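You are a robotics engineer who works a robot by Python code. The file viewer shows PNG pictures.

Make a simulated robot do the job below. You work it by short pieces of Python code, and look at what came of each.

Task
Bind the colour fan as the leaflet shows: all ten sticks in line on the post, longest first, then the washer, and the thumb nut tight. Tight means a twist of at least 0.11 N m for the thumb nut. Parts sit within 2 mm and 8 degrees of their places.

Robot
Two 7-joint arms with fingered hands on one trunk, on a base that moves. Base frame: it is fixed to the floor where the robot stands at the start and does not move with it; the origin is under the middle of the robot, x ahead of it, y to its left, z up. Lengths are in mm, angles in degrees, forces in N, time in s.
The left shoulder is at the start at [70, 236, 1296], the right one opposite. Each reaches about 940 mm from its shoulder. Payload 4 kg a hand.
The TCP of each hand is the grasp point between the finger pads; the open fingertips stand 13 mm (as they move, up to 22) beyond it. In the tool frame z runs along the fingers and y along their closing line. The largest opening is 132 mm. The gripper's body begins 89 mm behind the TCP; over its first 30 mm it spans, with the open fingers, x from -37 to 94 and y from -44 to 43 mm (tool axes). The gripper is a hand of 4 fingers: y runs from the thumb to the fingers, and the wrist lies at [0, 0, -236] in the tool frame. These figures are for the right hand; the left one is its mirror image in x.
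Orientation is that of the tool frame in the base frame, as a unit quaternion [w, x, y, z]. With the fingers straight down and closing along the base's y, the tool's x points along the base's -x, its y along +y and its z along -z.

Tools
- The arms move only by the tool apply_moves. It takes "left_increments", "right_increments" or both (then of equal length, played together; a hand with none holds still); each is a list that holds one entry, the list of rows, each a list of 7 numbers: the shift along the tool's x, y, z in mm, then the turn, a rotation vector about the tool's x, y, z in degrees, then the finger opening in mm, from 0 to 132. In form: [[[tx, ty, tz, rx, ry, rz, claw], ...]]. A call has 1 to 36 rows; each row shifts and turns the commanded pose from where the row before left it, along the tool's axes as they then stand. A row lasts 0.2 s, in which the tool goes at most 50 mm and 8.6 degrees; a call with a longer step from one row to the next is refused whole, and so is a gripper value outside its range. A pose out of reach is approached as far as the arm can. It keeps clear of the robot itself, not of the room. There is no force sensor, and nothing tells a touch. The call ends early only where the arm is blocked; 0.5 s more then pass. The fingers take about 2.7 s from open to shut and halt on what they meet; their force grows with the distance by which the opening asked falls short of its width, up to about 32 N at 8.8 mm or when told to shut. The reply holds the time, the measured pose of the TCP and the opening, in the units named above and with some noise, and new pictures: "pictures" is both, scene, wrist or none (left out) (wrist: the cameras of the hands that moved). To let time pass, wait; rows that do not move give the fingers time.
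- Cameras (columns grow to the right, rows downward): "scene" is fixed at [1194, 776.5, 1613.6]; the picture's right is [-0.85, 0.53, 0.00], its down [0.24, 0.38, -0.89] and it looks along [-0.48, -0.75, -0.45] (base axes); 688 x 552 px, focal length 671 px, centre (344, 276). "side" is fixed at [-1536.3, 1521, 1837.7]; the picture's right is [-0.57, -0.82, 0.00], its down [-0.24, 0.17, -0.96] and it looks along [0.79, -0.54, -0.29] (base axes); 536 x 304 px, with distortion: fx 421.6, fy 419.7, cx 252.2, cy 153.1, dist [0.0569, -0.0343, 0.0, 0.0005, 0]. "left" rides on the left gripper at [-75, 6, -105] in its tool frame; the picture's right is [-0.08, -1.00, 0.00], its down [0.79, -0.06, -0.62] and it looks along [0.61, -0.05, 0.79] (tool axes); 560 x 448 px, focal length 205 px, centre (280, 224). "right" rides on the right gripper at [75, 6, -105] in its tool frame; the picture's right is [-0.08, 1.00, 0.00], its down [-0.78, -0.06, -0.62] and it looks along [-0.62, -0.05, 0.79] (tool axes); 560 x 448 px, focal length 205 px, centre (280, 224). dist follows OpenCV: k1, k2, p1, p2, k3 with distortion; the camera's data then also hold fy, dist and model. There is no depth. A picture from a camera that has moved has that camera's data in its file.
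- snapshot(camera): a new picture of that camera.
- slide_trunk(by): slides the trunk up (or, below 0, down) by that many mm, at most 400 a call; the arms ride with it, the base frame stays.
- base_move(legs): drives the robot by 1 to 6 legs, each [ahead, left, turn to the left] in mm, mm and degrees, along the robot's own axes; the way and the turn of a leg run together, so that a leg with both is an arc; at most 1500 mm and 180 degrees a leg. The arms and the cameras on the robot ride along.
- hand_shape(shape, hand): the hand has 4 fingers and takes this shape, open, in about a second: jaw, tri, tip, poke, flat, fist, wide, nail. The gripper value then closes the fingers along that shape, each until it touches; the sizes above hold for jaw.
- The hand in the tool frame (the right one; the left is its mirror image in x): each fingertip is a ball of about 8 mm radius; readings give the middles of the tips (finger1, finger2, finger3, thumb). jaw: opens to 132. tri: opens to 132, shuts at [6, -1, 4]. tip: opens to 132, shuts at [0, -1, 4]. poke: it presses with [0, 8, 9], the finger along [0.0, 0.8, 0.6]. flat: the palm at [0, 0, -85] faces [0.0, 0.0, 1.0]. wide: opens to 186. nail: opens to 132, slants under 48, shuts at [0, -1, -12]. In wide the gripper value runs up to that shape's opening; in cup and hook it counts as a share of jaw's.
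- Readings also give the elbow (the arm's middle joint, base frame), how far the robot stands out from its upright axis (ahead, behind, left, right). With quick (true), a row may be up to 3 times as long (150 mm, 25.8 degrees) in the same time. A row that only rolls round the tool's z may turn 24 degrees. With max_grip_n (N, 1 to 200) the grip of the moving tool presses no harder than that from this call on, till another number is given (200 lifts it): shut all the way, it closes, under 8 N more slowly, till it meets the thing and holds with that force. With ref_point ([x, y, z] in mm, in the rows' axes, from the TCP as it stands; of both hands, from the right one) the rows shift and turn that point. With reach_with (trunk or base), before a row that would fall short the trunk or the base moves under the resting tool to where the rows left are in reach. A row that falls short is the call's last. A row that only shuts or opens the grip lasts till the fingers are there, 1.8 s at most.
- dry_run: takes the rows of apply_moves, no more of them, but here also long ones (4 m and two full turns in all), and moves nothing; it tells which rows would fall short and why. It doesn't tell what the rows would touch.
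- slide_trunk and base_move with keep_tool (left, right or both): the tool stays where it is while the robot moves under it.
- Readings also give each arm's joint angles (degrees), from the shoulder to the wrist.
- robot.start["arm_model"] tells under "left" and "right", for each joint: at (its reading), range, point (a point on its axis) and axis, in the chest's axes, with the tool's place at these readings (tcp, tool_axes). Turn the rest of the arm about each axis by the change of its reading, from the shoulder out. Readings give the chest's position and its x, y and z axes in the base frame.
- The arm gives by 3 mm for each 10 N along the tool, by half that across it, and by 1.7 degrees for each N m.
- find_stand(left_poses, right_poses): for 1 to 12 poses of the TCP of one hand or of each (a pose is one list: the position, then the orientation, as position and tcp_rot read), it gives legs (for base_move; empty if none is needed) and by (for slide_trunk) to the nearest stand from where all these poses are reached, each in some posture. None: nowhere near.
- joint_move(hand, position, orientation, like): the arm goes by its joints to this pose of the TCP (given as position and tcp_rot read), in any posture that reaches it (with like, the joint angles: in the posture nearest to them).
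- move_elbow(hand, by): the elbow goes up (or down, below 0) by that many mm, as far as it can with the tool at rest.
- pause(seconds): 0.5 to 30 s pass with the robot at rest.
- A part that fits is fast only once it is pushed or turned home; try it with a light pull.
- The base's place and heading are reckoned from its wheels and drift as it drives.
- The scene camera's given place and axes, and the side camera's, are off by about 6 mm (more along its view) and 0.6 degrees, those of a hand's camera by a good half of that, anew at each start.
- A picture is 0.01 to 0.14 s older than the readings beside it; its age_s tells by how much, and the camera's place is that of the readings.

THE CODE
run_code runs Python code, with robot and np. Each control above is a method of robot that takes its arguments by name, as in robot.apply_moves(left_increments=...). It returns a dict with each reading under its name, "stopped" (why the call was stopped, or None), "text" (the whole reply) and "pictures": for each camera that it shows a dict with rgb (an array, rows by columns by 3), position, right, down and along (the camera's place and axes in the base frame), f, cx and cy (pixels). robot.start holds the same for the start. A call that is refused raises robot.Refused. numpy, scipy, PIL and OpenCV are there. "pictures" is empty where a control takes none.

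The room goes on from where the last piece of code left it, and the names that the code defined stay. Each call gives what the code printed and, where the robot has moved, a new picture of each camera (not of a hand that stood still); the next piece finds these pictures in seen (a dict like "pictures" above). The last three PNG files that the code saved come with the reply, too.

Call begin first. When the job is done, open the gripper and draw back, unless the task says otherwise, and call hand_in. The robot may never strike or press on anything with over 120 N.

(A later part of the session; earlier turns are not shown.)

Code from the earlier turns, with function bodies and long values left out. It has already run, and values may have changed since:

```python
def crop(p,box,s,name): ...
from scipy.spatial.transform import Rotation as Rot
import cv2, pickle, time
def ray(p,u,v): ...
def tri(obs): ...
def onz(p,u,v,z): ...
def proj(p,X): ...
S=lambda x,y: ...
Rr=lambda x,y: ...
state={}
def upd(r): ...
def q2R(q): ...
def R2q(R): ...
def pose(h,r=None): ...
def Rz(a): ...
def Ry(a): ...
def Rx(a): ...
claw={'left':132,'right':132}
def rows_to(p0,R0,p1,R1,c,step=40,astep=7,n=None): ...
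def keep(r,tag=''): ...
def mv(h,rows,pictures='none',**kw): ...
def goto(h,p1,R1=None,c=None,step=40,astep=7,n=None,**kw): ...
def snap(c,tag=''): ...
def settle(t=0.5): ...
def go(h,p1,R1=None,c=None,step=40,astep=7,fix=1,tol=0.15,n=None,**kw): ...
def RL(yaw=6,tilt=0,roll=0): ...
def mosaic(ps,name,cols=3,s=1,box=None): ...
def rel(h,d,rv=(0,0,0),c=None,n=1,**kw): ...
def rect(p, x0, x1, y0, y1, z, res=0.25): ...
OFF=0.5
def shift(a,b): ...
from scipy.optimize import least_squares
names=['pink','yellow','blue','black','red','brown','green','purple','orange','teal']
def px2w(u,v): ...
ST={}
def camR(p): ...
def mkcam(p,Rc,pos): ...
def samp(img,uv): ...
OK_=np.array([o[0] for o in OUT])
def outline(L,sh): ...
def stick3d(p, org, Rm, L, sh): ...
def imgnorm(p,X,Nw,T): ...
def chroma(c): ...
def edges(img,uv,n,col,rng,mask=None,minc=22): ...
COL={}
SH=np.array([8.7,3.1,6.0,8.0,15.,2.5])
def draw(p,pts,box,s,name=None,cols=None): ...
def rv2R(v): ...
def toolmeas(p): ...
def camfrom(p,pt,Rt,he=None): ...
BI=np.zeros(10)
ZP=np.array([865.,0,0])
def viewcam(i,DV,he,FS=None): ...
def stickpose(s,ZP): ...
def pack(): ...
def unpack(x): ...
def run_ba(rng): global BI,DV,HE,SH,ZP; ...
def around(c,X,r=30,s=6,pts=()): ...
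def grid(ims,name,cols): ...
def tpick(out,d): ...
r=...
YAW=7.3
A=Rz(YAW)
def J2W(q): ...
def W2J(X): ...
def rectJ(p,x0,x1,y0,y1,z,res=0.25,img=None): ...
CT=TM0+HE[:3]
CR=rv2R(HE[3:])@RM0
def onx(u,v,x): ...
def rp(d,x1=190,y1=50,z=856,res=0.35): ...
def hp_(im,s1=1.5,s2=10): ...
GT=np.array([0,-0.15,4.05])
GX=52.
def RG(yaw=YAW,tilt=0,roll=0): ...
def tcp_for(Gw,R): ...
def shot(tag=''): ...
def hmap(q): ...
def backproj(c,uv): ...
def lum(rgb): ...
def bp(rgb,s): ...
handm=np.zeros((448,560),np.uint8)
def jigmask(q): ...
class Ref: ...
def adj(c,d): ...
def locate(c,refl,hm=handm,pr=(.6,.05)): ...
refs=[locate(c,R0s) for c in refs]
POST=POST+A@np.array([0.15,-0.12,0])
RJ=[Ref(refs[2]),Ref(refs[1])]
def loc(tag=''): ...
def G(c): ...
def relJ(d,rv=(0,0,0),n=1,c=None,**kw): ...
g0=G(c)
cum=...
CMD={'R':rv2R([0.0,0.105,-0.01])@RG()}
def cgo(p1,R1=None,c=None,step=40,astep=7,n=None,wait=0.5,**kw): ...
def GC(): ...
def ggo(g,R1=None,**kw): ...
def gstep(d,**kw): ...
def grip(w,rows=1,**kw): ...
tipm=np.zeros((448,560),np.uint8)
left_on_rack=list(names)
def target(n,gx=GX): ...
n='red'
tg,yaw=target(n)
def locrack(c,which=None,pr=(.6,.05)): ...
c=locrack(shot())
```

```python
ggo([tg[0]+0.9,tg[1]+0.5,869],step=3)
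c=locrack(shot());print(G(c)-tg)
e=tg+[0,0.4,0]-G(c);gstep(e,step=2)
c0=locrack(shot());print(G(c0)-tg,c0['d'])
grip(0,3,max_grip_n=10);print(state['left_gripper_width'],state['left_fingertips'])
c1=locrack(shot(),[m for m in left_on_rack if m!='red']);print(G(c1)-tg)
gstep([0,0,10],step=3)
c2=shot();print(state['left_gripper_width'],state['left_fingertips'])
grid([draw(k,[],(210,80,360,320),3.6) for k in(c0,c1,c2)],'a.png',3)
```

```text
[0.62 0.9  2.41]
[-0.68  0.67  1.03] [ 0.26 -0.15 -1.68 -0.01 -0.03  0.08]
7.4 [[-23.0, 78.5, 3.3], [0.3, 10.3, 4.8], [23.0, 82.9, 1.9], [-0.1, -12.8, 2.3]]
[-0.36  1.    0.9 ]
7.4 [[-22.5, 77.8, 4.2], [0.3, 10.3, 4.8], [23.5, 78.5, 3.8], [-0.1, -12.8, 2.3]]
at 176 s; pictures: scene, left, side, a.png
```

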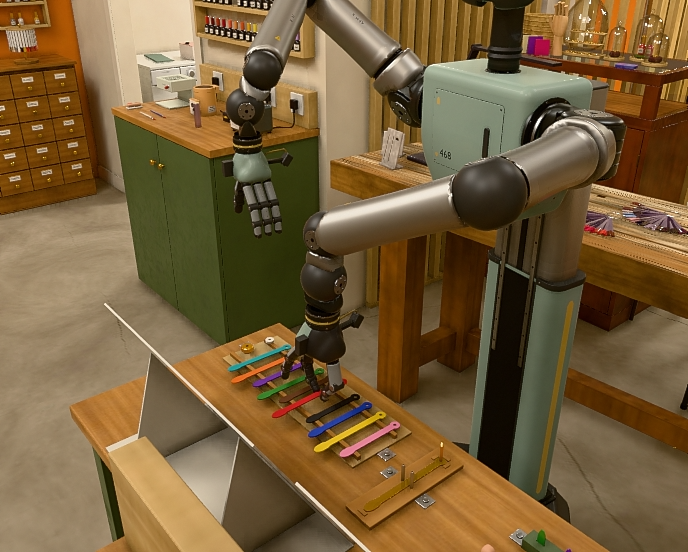

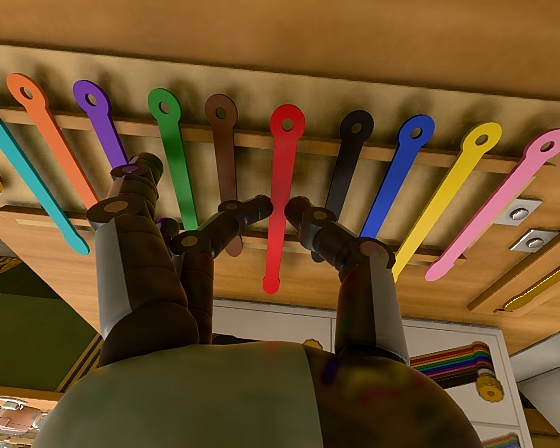

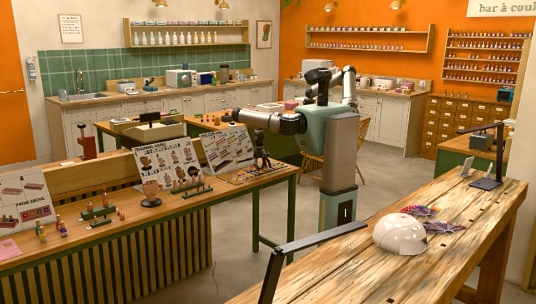

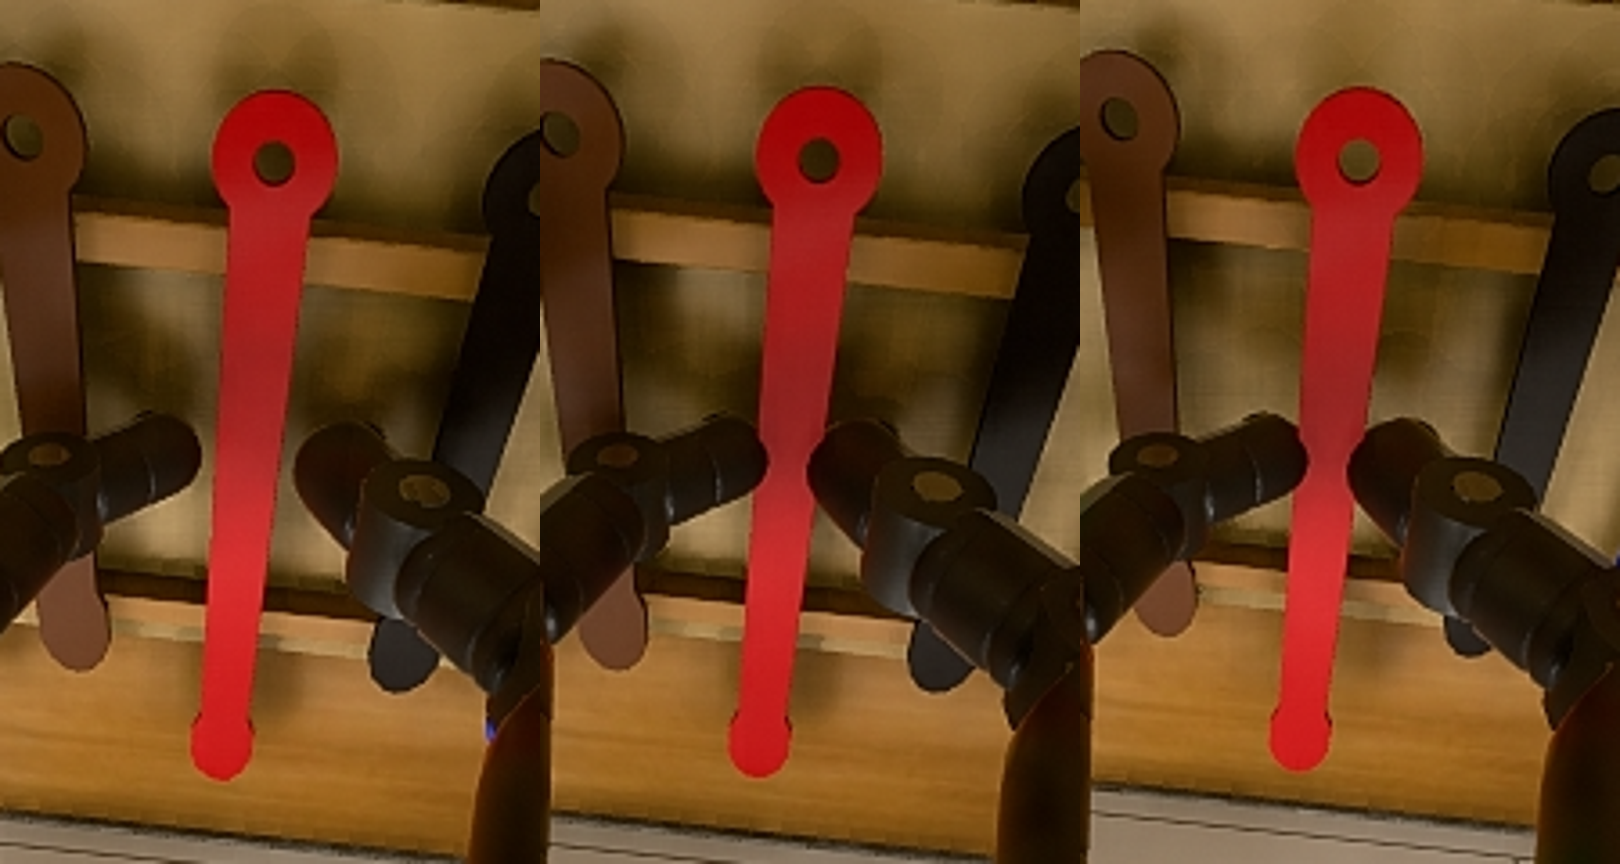

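```python
left_on_rack.remove('red')
cv2.fillPoly(tipm,[np.array([(85,350),(84,205),(108,165),(135,148),(166,152),(168,215),(175,235),(160,260)])],1)
cv2.fillPoly(tipm,[np.array([(225,195),(275,190),(280,208),(272,222),(245,230)]),np.array([(280,200),(300,190),(330,205),(300,245),(280,222)])],1)
def refit(c,n):
    s=ST[n].copy()
    for rng in (4,2,1.5):
        X,Nw,T=stick3d(c,*stickpose(s,ZP),s[3],SH);uv,nn=imgnorm(c,X,Nw,T);o,ok=edges(c['rgb'],uv,nn,COL[n],rng,tipm);ok&=OK_!=1
        if ok.sum()<10:return s,0
        f=lambda d:np.r_[(((o-proj(c,stick3d(c,*stickpose(np.r_[d,s[3]],ZP),s[3],SH)[0]))*nn).sum(1)-BI[names.index(n)])[ok]/0.4,(d-ST[n][:3])/3]
        s[:3]=least_squares(f,s[:3],loss='soft_l1').x
    return s,ok.sum()
# held stick, in the tool frame
def ledges(img,uv,n,rng,mask):
    ss=np.arange(-rng,rng+0.01,0.125);pts=uv[:,None]+n[:,None]*ss[None,:,None]
    g=img.astype(np.float32)@np.array([.3,.59,.11],np.float32)
    from scipy.ndimage import map_coordinates as mc
    f=lambda q:mc(g,[q[...,1]-OFF,q[...,0]-OFF],order=3,mode='nearest')
    Gd=np.abs(f(pts+0.5*n[:,None])-f(pts-0.5*n[:,None]));k=Gd.argmax(1)
    obs=uv+n*ss[k][:,None];ok=(Gd.max(1)>8)&(k>0)&(k<len(ss)-1)
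    ui=np.clip(obs.astype(int),0,[559,447]);ok&=mask[ui[:,1],ui[:,0]]==0
    return obs,ok
RGt=RG().T@A   # axes of a level stick in the tool frame
def heldpose(h): return GT+RGt@h[:3],RGt@rv2R(h[3:])
def held(c,n,h0=None,rngs=(5,2.5,1.5),prior=None,psig=None):
    h=np.array([-GX,0,0,0,0,0.]) if h0 is None else h0.copy();L=ST[n][3]
    tc=mkcam(c,CR,CT);hp=h.copy() if prior is None else prior
    psig=np.array([5,3,3,3,8,5]) if psig is None else psig
    for rng in rngs:
        X,Nw,T=stick3d(tc,*heldpose(h),L,SH);uv,nn=imgnorm(tc,X,Nw,T);o,ok=edges(c['rgb'],uv,nn,COL[n],rng,tipm);ok&=OK_!=1
        def f(x):
            Xs=stick3d(tc,*heldpose(x[:6]),L,SH)[0]
            org,Rm=heldpose(x[:6]);gz=Rm.T@(GT-org)
            return np.r_[(((o-proj(tc,Xs))*nn).sum(1)-x[6])[ok]/0.3,(x[:6]-hp)/psig,(x[6]-BI[names.index(n)])/0.3]
        x=least_squares(f,np.r_[h,0],loss='soft_l1').x;h=x[:6]
    return h,x[6],ok.sum(),np.median(np.abs(f(x)[:ok.sum()]))*0.3
cc=locrack(c2)
for m in left_on_rack: s,k=refit(cc,m);print(m,(s-ST[m])[:3],k)
for k in (c0,c1,c2): print(held(k,'red'))
print('expected c0',W2J(stickpose(ST['red'],ZP)[0])-G(c0))
h=held(c2,'red')[0];tc=mkcam(c2,CR,CT)
draw(c2,[proj(tc,stick3d(tc,*heldpose(h),ST['red'][3],SH)[0])],(230,90,340,310),6,'a.png');
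```

```text
pink [-0.44  1.35 -0.69] 53
yellow [ 0.69  0.46 -0.05] 30
blue [-0.15 -0.06 -0.11] 36
black [-0.1  -0.17  0.04] 32
brown [-0.06  0.23  0.01] 25
green [-0.41  4.68 -0.98] 36
purple [-0.14  0.17  0.23] 26
orange [ 0.61 -0.85  2.06] 20
teal [-0.02  0.19 -0.05] 12
(array([-51.59,  -0.66,   0.02,  -1.63,   0.55,   0.05]), np.float64(0.12247505391729585), np.int64(45), np.float64(0.12172997887295163))
(array([-52.11,  -0.05,   0.37,  -1.84,   0.79,  -0.43]), np.float64(0.17439736028274289), np.int64(45), np.float64(0.11544809205649947))
(array([-52.25,   0.02,   2.45,   0.24,   2.13,  -0.56]), np.float64(0.021833723564283102), np.int64(41), np.float64(0.10073956347731274))
expected c0 [-51.32  -0.69  -1.07]
at 176 s; pictures: a.png
```

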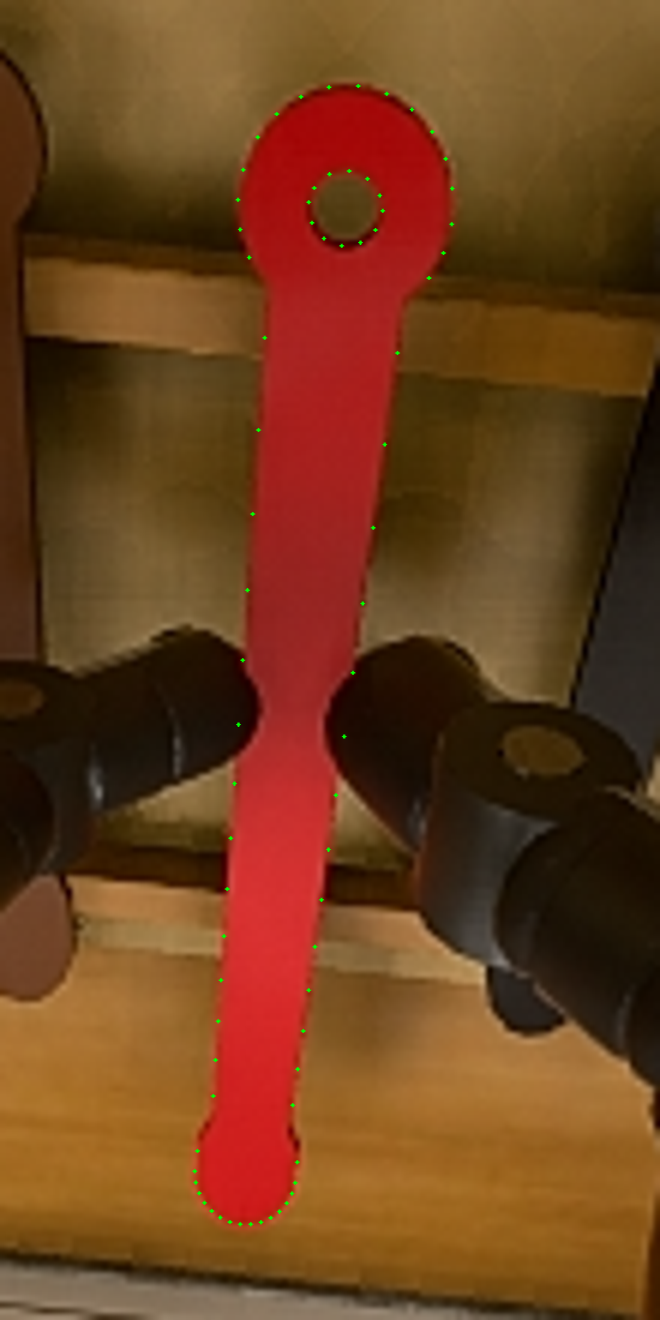

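```python
ST['green']=refit(cc,'green')[0]
PJ=W2J(POST);print(PJ)
cv2.fillPoly(handm,[np.array([(80,350),(80,200),(105,160),(135,143),(172,147),(172,215),(180,240),(160,260)])],1)
def measure(n,h0=None):
    c=loc();h,b,k,res=held(c,n,h0);org,Rm=heldpose(h)
    hole=W2J(c['pt']+c['Rt']@org);ang=Rot.from_matrix(A.T@c['Rt']@Rm).as_rotvec(degrees=True)
    c['h']=h;c['hole']=hole;c['ang']=ang
    print('hole-post',hole-PJ,'ang',ang,'h',h,'n',k,round(res,2),'ncc',round(c['ncc'],2),'G',G(c),'G-GC',G(c)-GC())
    return c
def holeview(c,r=22,s=11):
    circ=lambda R,z:[POST+np.array([R*np.cos(a),R*np.sin(a),z]) for a in np.linspace(0,6.28,13)]
    return around(c,POST,r,s,[circ(1.6,0)])[0]
gstep([0,0,920-GC()[2]],step=15)
ggo([GX,0,920],RG(YAW+0.5),step=30)
ggo([GX,0,909],step=5)
c=measure('red',h)
grid([holeview(c),draw(c,[],(210,80,360,320),2)],'a.png',2)
```

```text
[  0.4   -0.15 900.24]
hole-post [ 0.44 -0.01 10.48] ang [-0.09  1.97  0.06] h [-52.15  -0.06   2.23  -0.28   2.31  -0.45] n 35 0.1 ncc 0.98 G [ 53.     0.37 908.8 ] G-GC [ 1.    0.37 -0.2 ]
at 182 s; pictures: scene, left, side, a.png
```

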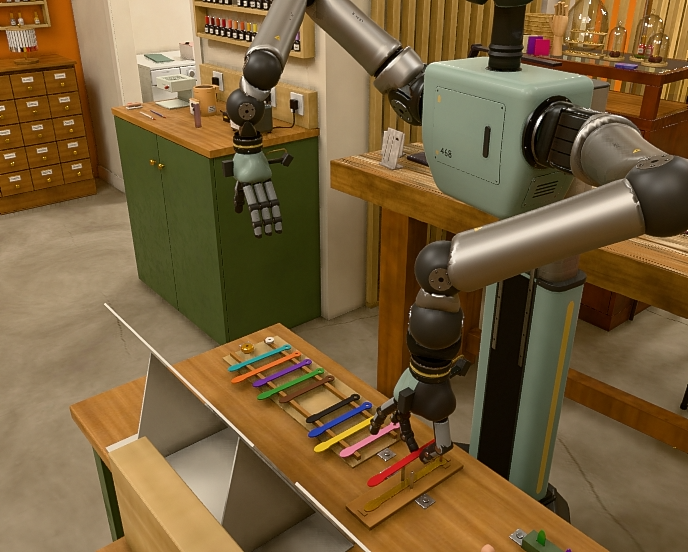

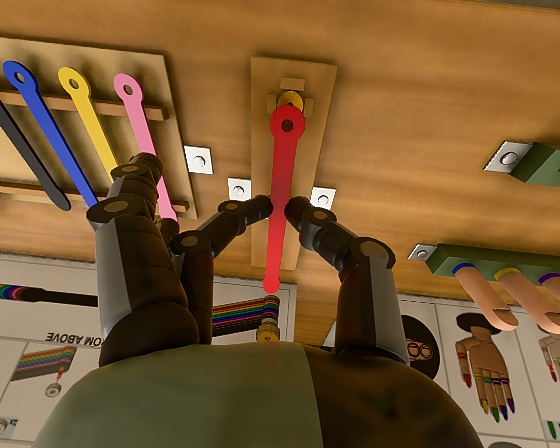

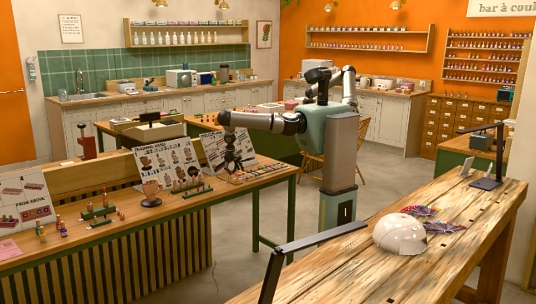

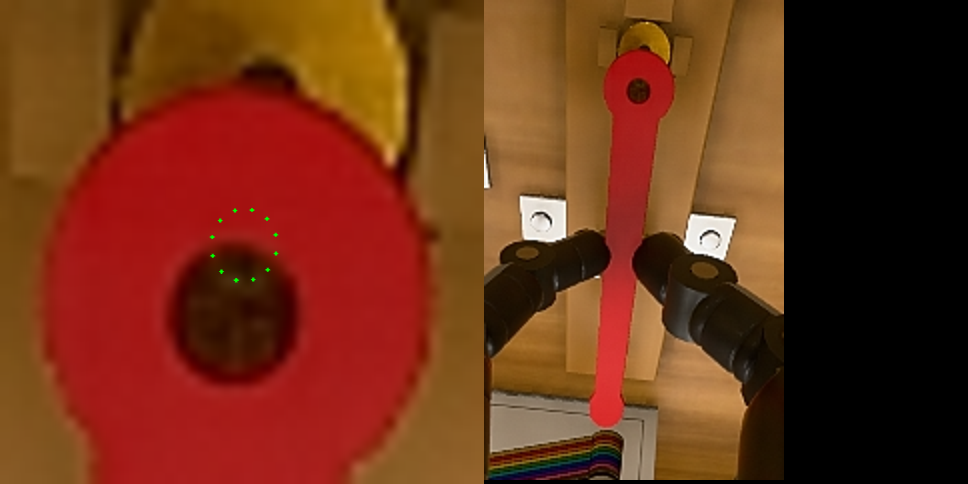

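```python
gstep([-0.5,0,-3],step=1.5);c=measure('red',c['h']);v1=holeview(c)
e=c['hole']-PJ+[0.27,0,-1.1]
gstep([-e[0],-e[1],3-e[2]],step=1.5);c=measure('red',c['h']);v2=holeview(c)
grid([v1,v2],'a.png',2)
```

```text
hole-post [-0.23  0.47  7.55] ang [0.76 2.07 0.01] h [-52.24  -0.02   2.8    0.56   2.43  -0.5 ] n 32 0.1 ncc 0.98 G [ 52.42   0.8  905.33] G-GC [ 0.92  0.8  -0.67]
hole-post [0.01 0.08 3.63] ang [0.14 2.07 0.02] h [-52.13  -0.05   2.51  -0.05   2.44  -0.48] n 35 0.12 ncc 0.98 G [ 52.56   0.44 901.71] G-GC [ 1.1   0.9  -0.84]
at 185 s; pictures: scene, left, side, a.png
```

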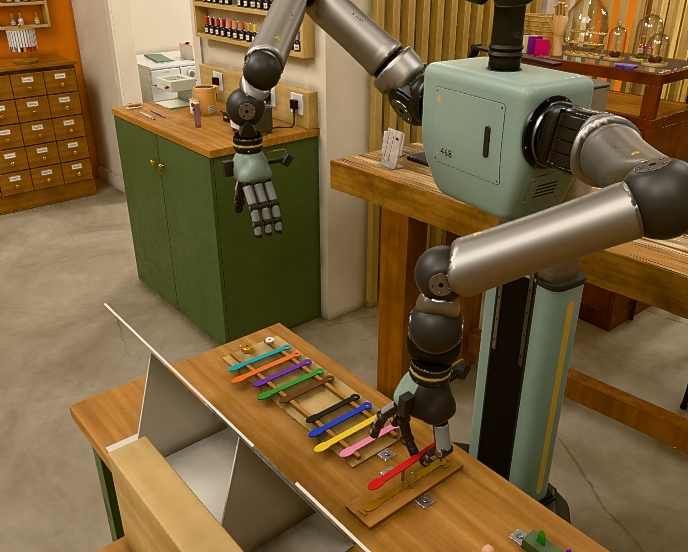

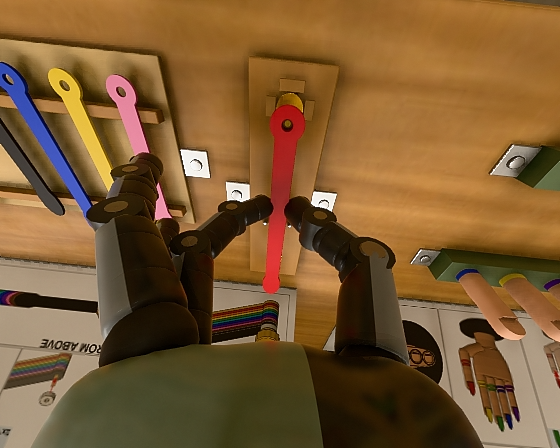

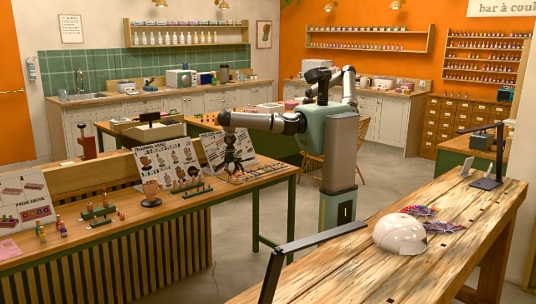

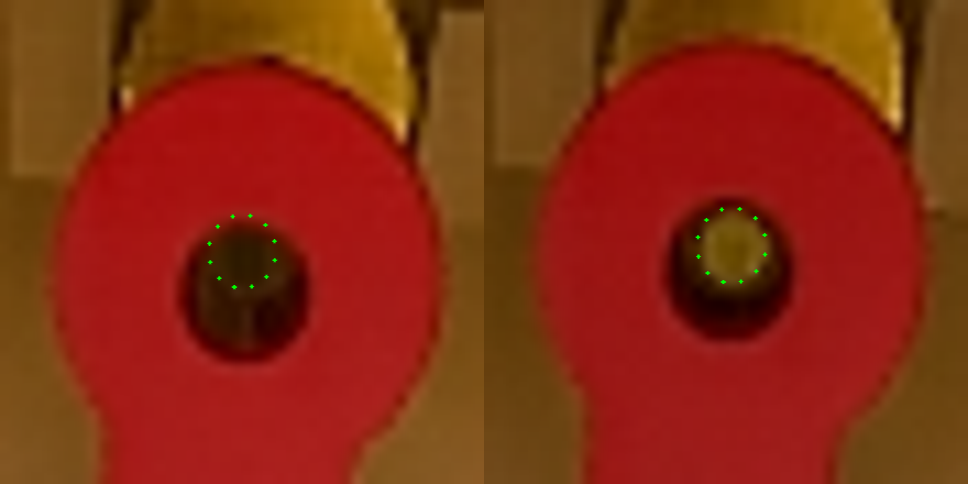

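```python
vs=[]
for k in range(3):
    e=c['hole']-PJ+[0.15,0,0]
    gstep([-0.7*e[0],-0.7*e[1],-2.5],step=1.3);c=measure('red',c['h']);vs.append(holeview(c))
    if abs(c['h'][4]-2.4)>1.5:break
grid(vs,'a.png',3)
```

```text
hole-post [-1.13 -0.31  0.37] ang [0.05 1.75 0.16] h [-51.78  -0.13   1.21  -0.14   2.16  -0.35] n 34 0.1 ncc 0.97 G [ 51.05   0.13 899.78] G-GC [-0.3   0.66 -0.27]
hole-post [-0.93 -0.4  -1.1 ] ang [ 0.7   1.93 -0.24] h [-51.88   0.18   1.47   0.55   2.28  -0.74] n 33 0.12 ncc 0.98 G [ 51.36  -0.28 898.01] G-GC [-0.68  0.03  0.46]
hole-post [ 0.39 -0.66 -1.75] ang [ 2.68  3.04 -0.26] h [-51.98   0.13   2.81   2.49   3.33  -0.75] n 36 0.18 ncc 0.97 G [ 52.78  -0.5  895.96] G-GC [ 0.2  -0.47  0.91]
at 188 s; pictures: scene, left, side, a.png
```

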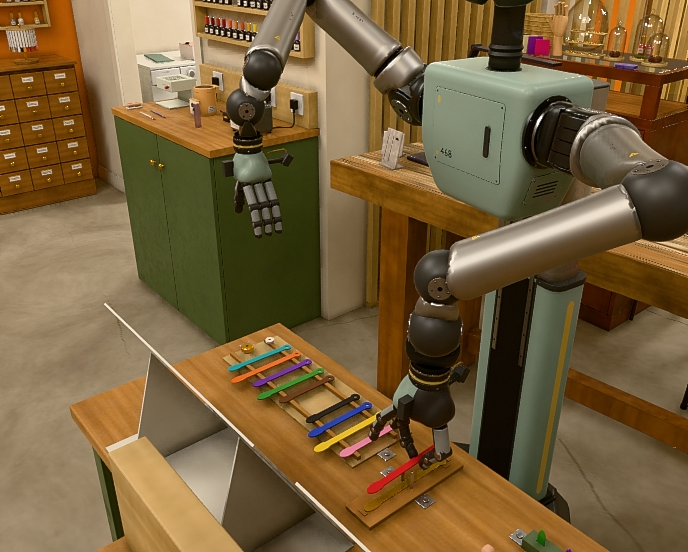

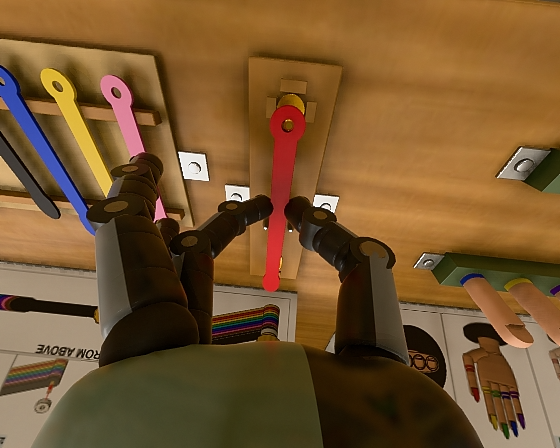

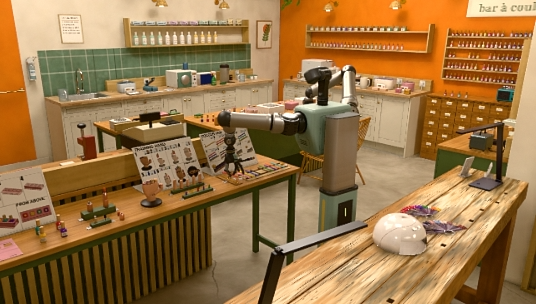

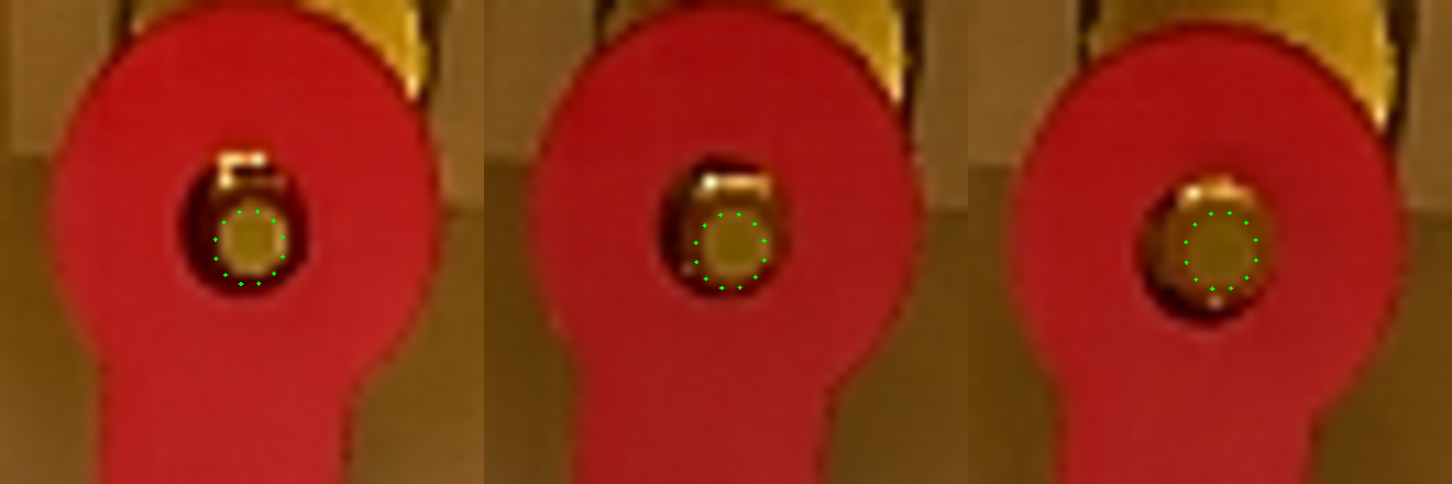

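```python
vs=[]
for dz in (-2.5,-3,-4,-4):
    e=c['hole']-PJ+[0.15,0,0]
    gstep([-0.7*e[0],-0.7*e[1],dz],step=1.5);c=measure('red',c['h']);vs.append(holeview(c,30,7))
    if abs(c['h'][4]-2.4)>3.5:break
grid(vs,'a.png',4)
```

```text
hole-post [ 0.27 -0.07 -7.11] ang [ 4.75  1.89 -0.03] h [-51.8   -0.06   1.36   4.56   2.25  -0.56] n 31 0.13 ncc 0.97 G [ 52.47   0.3  892.11] G-GC [ 0.27 -0.13 -0.43]
hole-post [ 0.1   0.07 -8.97] ang [8.81 1.94 0.  ] h [-52.12  -0.68   2.99   8.65   2.27  -0.52] n 32 0.13 ncc 0.96 G [ 52.63   1.06 888.61] G-GC [ 0.73  0.57 -0.93]
hole-post [ -0.08  -0.17 -12.59] ang [ 6.43  2.52 -0.1 ] h [-52.16  -0.63   3.16   6.28   2.85  -0.64] n 37 0.14 ncc 0.96 G [ 52.49   0.78 884.83] G-GC [ 0.76  0.35 -0.71]
hole-post [ -0.7    0.28 -15.93] ang [5.05 2.47 0.24] h [-52.07  -0.62   2.79   4.84   2.78  -0.25] n 40 0.14 ncc 0.95 G [ 51.78   1.2  881.83] G-GC [0.09 0.64 0.28]
at 194 s; pictures: scene, left, side, a.png
```

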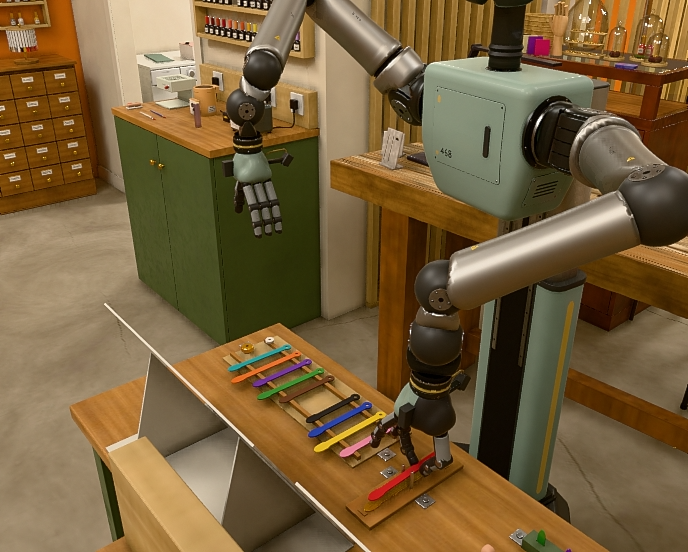

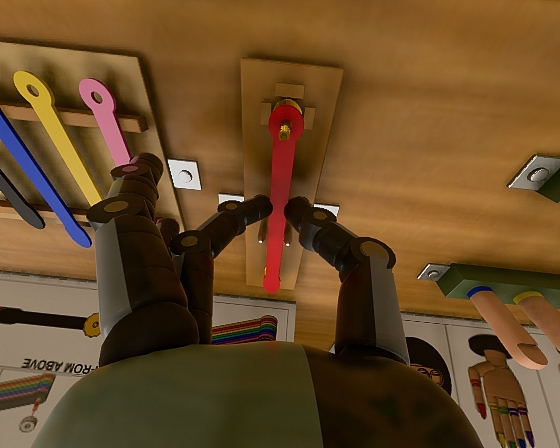

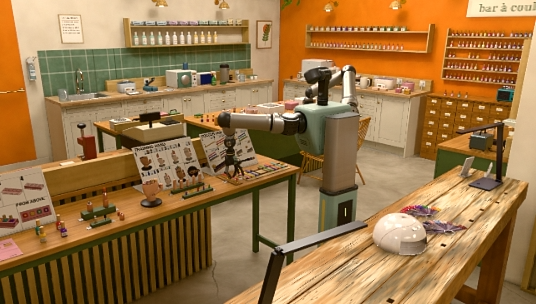

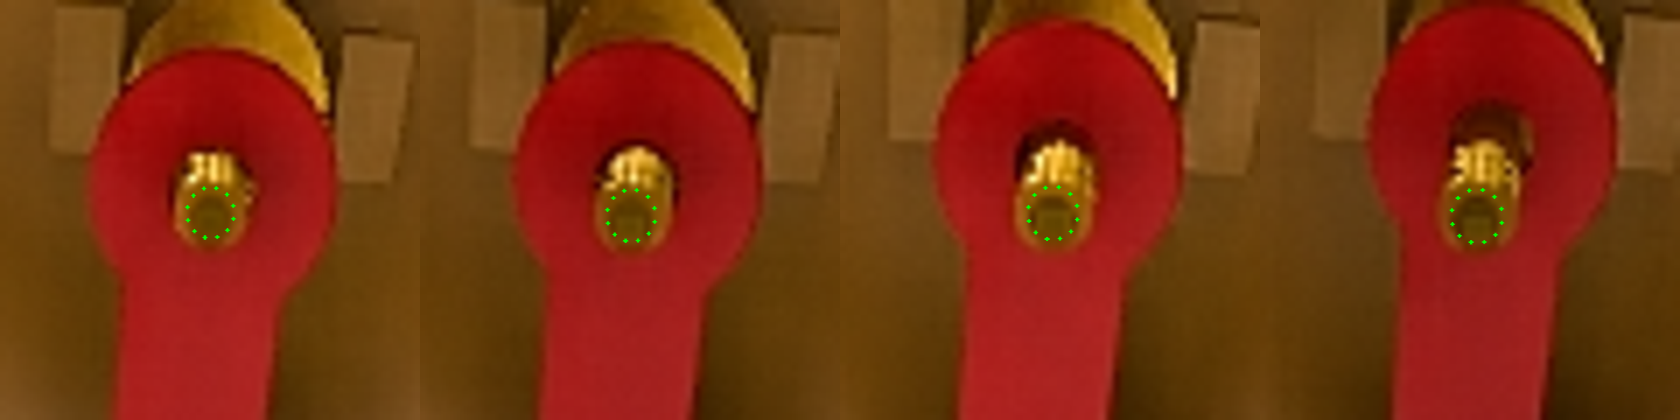

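```python
PS=np.array([5,3,3,1.0,8,5])
def measure(n,h0=None,verbose=True):
    c=loc();h0=np.array([-GX,0,0,0,0,0.]) if h0 is None else h0.copy();pr=h0.copy();pr[3]=0
    h,b,k,res=held(c,n,h0,prior=pr,psig=PS);org,Rm=heldpose(h)
    hole=W2J(c['pt']+c['Rt']@org);ang=Rot.from_matrix(A.T@c['Rt']@Rm).as_rotvec(degrees=True)
    c['h']=h;c['hole']=hole;c['ang']=ang
    if verbose:print('hole-post',hole-PJ,'ang',ang,'h',h,'n',k,round(res,2),'ncc',round(c['ncc'],2),'G',G(c),'G-GC',G(c)-GC())
    return c
for dz in (-5,-5,-3.5):
    e=c['hole']-PJ+[0.15,0,0]
    gstep([-0.6*e[0],-0.6*e[1],dz],step=1.7);c=measure('red',c['h'])
v1=draw(c,[],(210,80,360,320),3.6)
grip(17,3);print(state['left_gripper_width'],state['left_fingertips'])
c=shot();v2=draw(c,[],(210,80,360,320),3.6)
gstep([0,0,45],step=10)
c=loc();v3=draw(c,[],(210,80,360,320),3.6)
grid([v1,v2,v3],'a.png',3)
```

```text
hole-post [ -0.59   0.27 -22.91] ang [0.5  2.58 0.29] h [-51.9   -0.39   2.34   0.32   2.93  -0.22] n 40 0.17 ncc 0.93 G [ 51.72   0.97 875.31] G-GC [-0.3   0.59 -1.23]
hole-post [  0.07  -0.56 -26.69] ang [0.72 2.65 0.02] h [-51.98  -0.09   2.27   0.44   2.91  -0.49] n 43 0.17 ncc 0.92 G [ 52.46  -0.15 871.52] G-GC [ 0.18 -0.38 -0.03]
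cgo: off by [2.26 1.17 3.6 ]  a turn about the tool's z of: [220.0, -120.0]
trunk travel left (down, up): [-780.0, 160.0]
robot x, y, heading: [177.5, -184.7, 0.0]
stands out: [551.0, 288.0, 593.0, 499.0]
chest position: [177.6, -185.8, 1304.3]
chest axes: [[1.0, -0.0038, -0.0033], [0.0038, 1.0, -0.0004], [0.0033, 0.0004, 1.0]]
hole-post [  1.04   0.41 -29.45] ang [1.73 2.61 0.04] h [-52.    -0.2    2.04   1.44   2.89  -0.47] n 42 0.11 ncc 0.9 G [ 53.45   0.93 869.01] G-GC [1.3  0.37 0.96]
18.4 [[-22.5, 77.8, 4.2], [-0.2, 16.4, 4.7], [23.5, 78.5, 3.8], [0.0, -18.1, 3.2]]
at 202 s; pictures: scene, left, side, a.png
```

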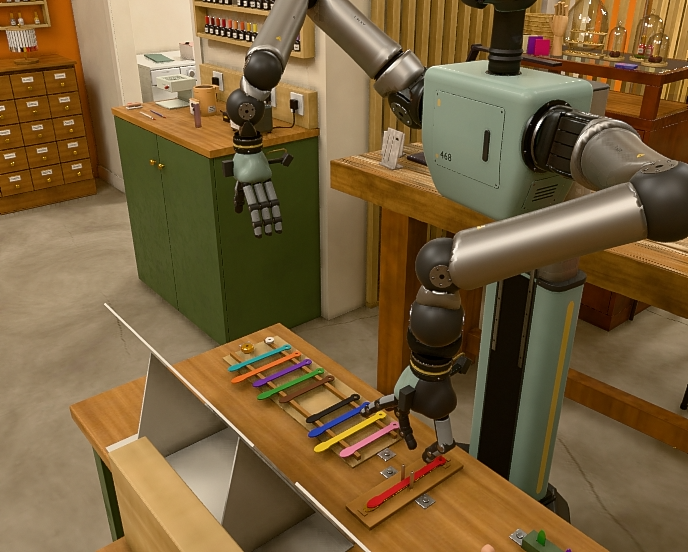

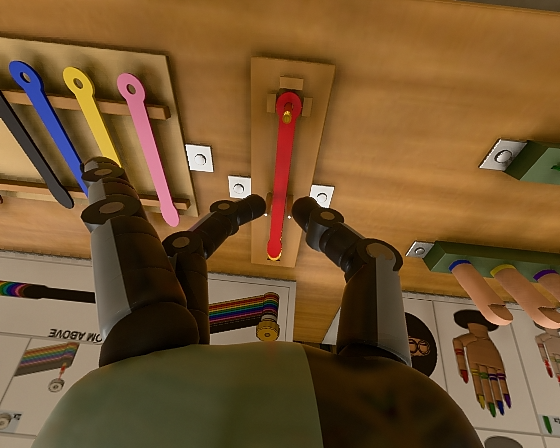

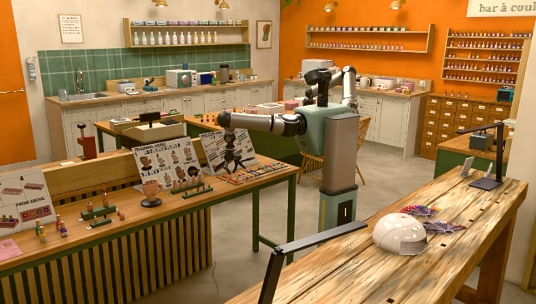

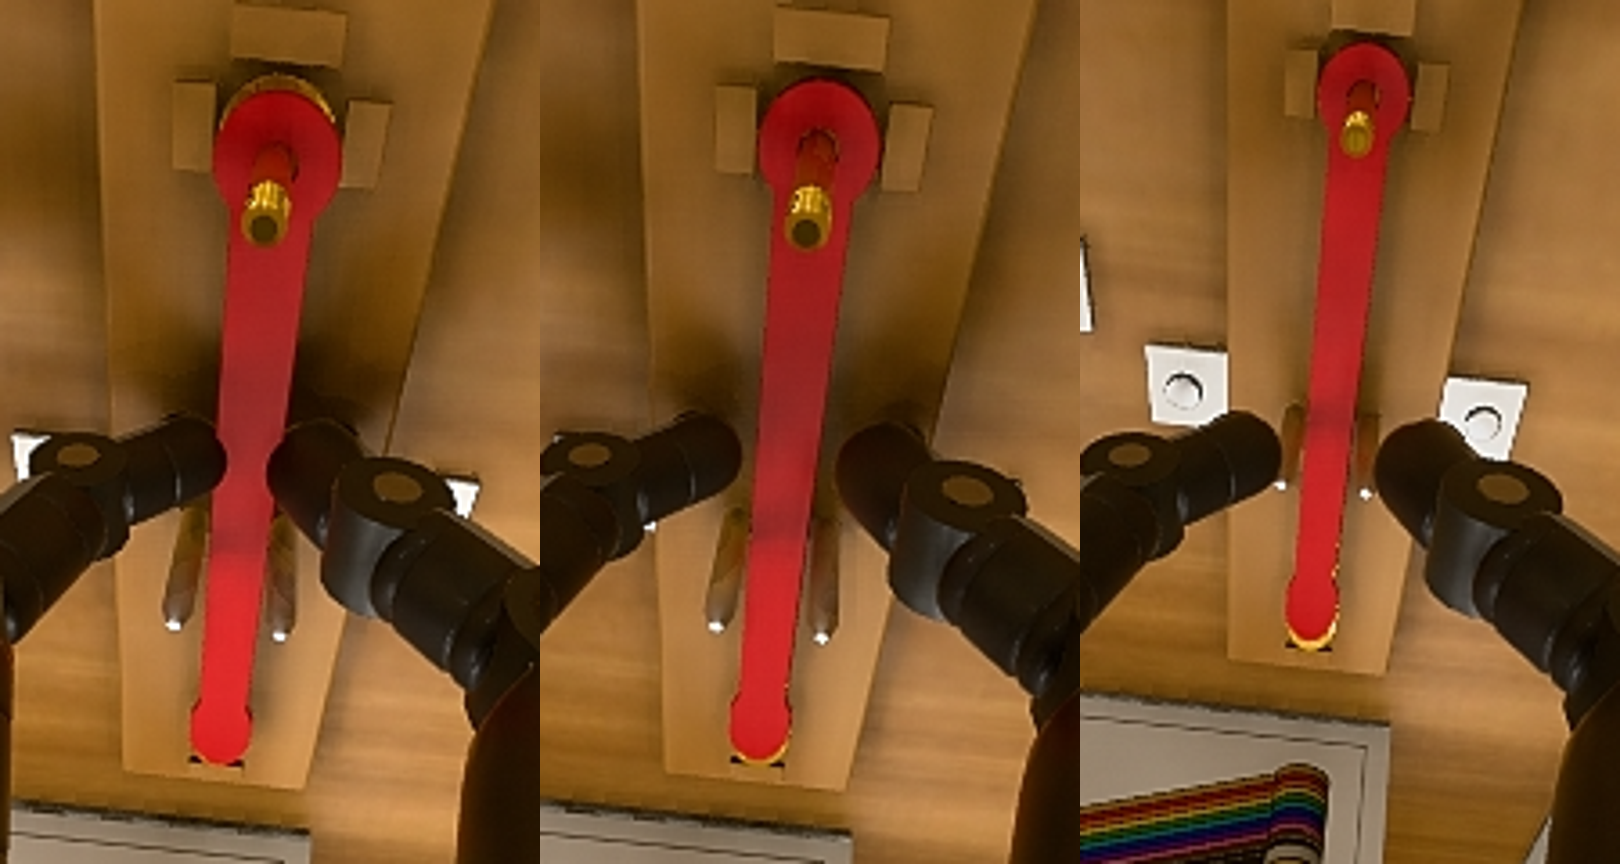

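```python
gstep([0,-60,25],step=20)
print(state['left_fingertips'])
for w in (17,13,9,5,0,17):
    grip(w,3)
    print(w,state['left_gripper_width'],state['left_fingertips']);settle(1.5);print('   ',state['left_gripper_width'],state['left_fingertips'])
print(r['text'])
```

```text
[[-23.7, 102.5, -13.7], [-0.2, 16.4, 4.7], [23.0, 102.2, -11.6], [0.3, -18.9, 3.2]]
17 16.6 [[-23.7, 102.5, -13.7], [-0.2, 16.4, 4.7], [23.0, 102.2, -11.6], [0.3, -18.9, 3.2]]
    16.6 [[-23.7, 102.5, -13.7], [-0.2, 16.4, 4.7], [23.0, 102.2, -11.6], [0.3, -18.9, 3.2]]
13 10.0 [[-22.8, 100.9, -11.1], [0.0, 14.3, 6.2], [23.7, 101.7, -10.6], [-0.1, -15.2, 3.5]]
    10.0 [[-22.8, 100.9, -11.1], [0.0, 14.3, 6.2], [23.7, 101.7, -10.6], [-0.1, -15.2, 3.5]]
9 6.8 [[-22.8, 100.9, -11.1], [-1.0, 11.8, 6.7], [23.7, 101.7, -10.6], [-0.2, -14.0, 4.9]]
    6.8 [[-22.8, 100.9, -11.1], [-1.0, 11.8, 6.7], [23.7, 101.7, -10.6], [-0.2, -14.0, 4.9]]
5 3.3 [[-22.8, 100.9, -11.1], [-0.3, 10.0, 5.4], [23.7, 101.7, -10.6], [0.5, -12.1, 4.1]]
    3.3 [[-22.8, 100.9, -11.1], [-0.3, 10.0, 5.4], [23.7, 101.7, -10.6], [0.5, -12.1, 4.1]]
0 0.0 [[-23.8, 85.5, 0.8], [0.3, 6.5, 5.1], [22.8, 83.8, 0.9], [-0.4, -6.1, 3.1]]
    0.0 [[-23.0, 77.2, 4.3], [0.3, 6.5, 5.1], [23.0, 77.7, 4.1], [-0.4, -6.1, 3.1]]
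17 17.2 [[-22.9, 101.6, -12.6], [0.1, 16.0, 5.2], [22.5, 101.5, -12.9], [0.1, -18.9, 2.8]]
    17.2 [[-22.9, 101.6, -12.6], [0.1, 16.0, 5.2], [22.5, 101.5, -12.9], [0.1, -18.9, 2.8]]
time_s: 127.6
left_position: [668.7, 100.2, 1000.1]
left_tcp_rot: [0.002, 0.998, 0.065, 0.001]
left_gripper_width: 131.2
left_shape: jaw
left_fingertips: [[-22.5, 75.7, 5.5], [0.4, 69.5, 5.8], [22.5, 75.5, 5.0], [0.9, -72.3, 4.8]]
left_joint angles: [114.0, 50.8, -118.9, 111.4, -75.1, 10.2, 65.7]
left_elbow: [470.0, 299.1, 1378.9]
right_position: [653.4, -456.8, 1080.0]
right_tcp_rot: [0.0, 0.002, 1.0, 0.001]
right_gripper_width: 131.8
right_shape: jaw
right_fingertips: [[23.1, 74.0, 5.3], [0.0, 73.8, 4.8], [-23.0, 74.0, 5.2], [-0.6, -75.3, 3.9]]
right_joint angles: [-33.4, 145.6, 28.8, 118.1, -50.9, 29.0, 69.2]
right_elbow: [427.2, -606.0, 1525.9]
trunk travel left (down, up): [-775.0, 165.0]
robot x, y, heading: [177.5, -184.7, 0.0]
stands out: [546.0, 288.0, 568.0, 499.0]
chest position: [180.2, -184.3, 1294.8]
chest axes: [[1.0, -0.0038, -0.0034], [0.0038, 1.0, -0.0002], [0.0034, 0.0002, 1.0]]
at 223 s; pictures: scene, left, side
```

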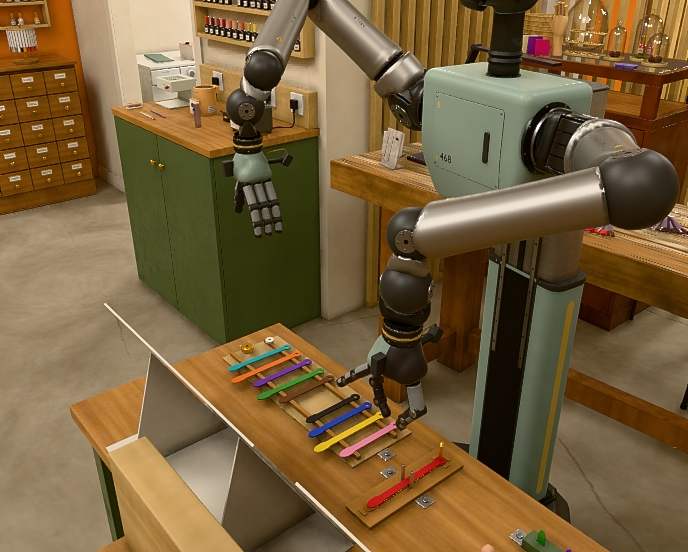

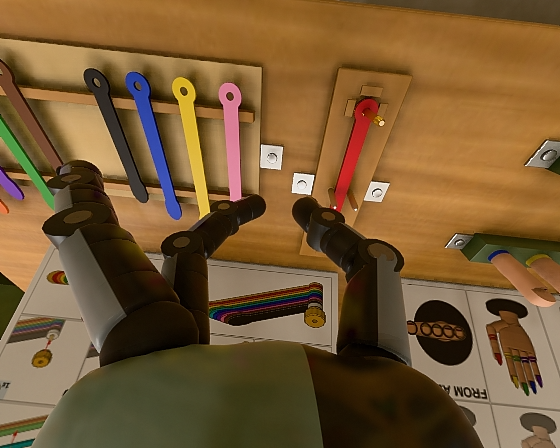

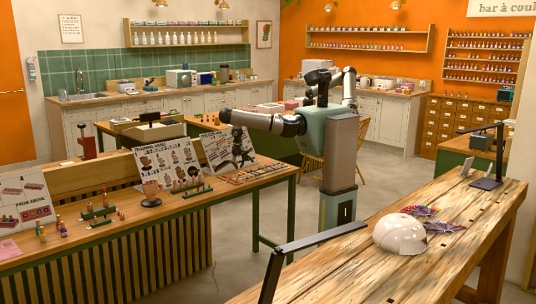

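```python
ggo([76.3,0,915],RG(),c=34);c=loc();e=G(c)-GC();print(e)
ggo(np.array([76.6,0,882])-e,step=8)
grip(17,3,max_grip_n=8);print(state['left_gripper_width'],state['left_fingertips']);settle(1.5);print(state['left_gripper_width'],state['left_fingertips'])
c=shot();v1=draw(c,[],(40,80,400,320),2)
grip(34,3);gstep([0,0,40],step=10)
grid([v1],'a.png',1)
```

```text
cgo: off by [-0.27  2.66 -3.15]  a turn about the tool's z of: [220.0, -130.0]
trunk travel left (down, up): [-775.0, 165.0]
robot x, y, heading: [177.5, -184.7, 0.0]
stands out: [575.0, 288.0, 590.0, 499.0]
chest position: [179.5, -184.6, 1299.1]
chest axes: [[1.0, -0.0037, -0.0035], [0.0037, 1.0, -0.0005], [0.0035, 0.0004, 1.0]]
[ 0.6   2.52 -1.97]
23.1 [[-23.2, 78.8, 3.2], [0.5, 16.7, 5.2], [23.1, 78.6, 2.3], [-0.5, -21.2, 3.1]]
22.3 [[-22.9, 76.7, 4.7], [0.5, 16.7, 5.2], [23.1, 77.6, 2.5], [-0.5, -21.2, 3.1]]
at 235 s; pictures: scene, left, side, a.png
```

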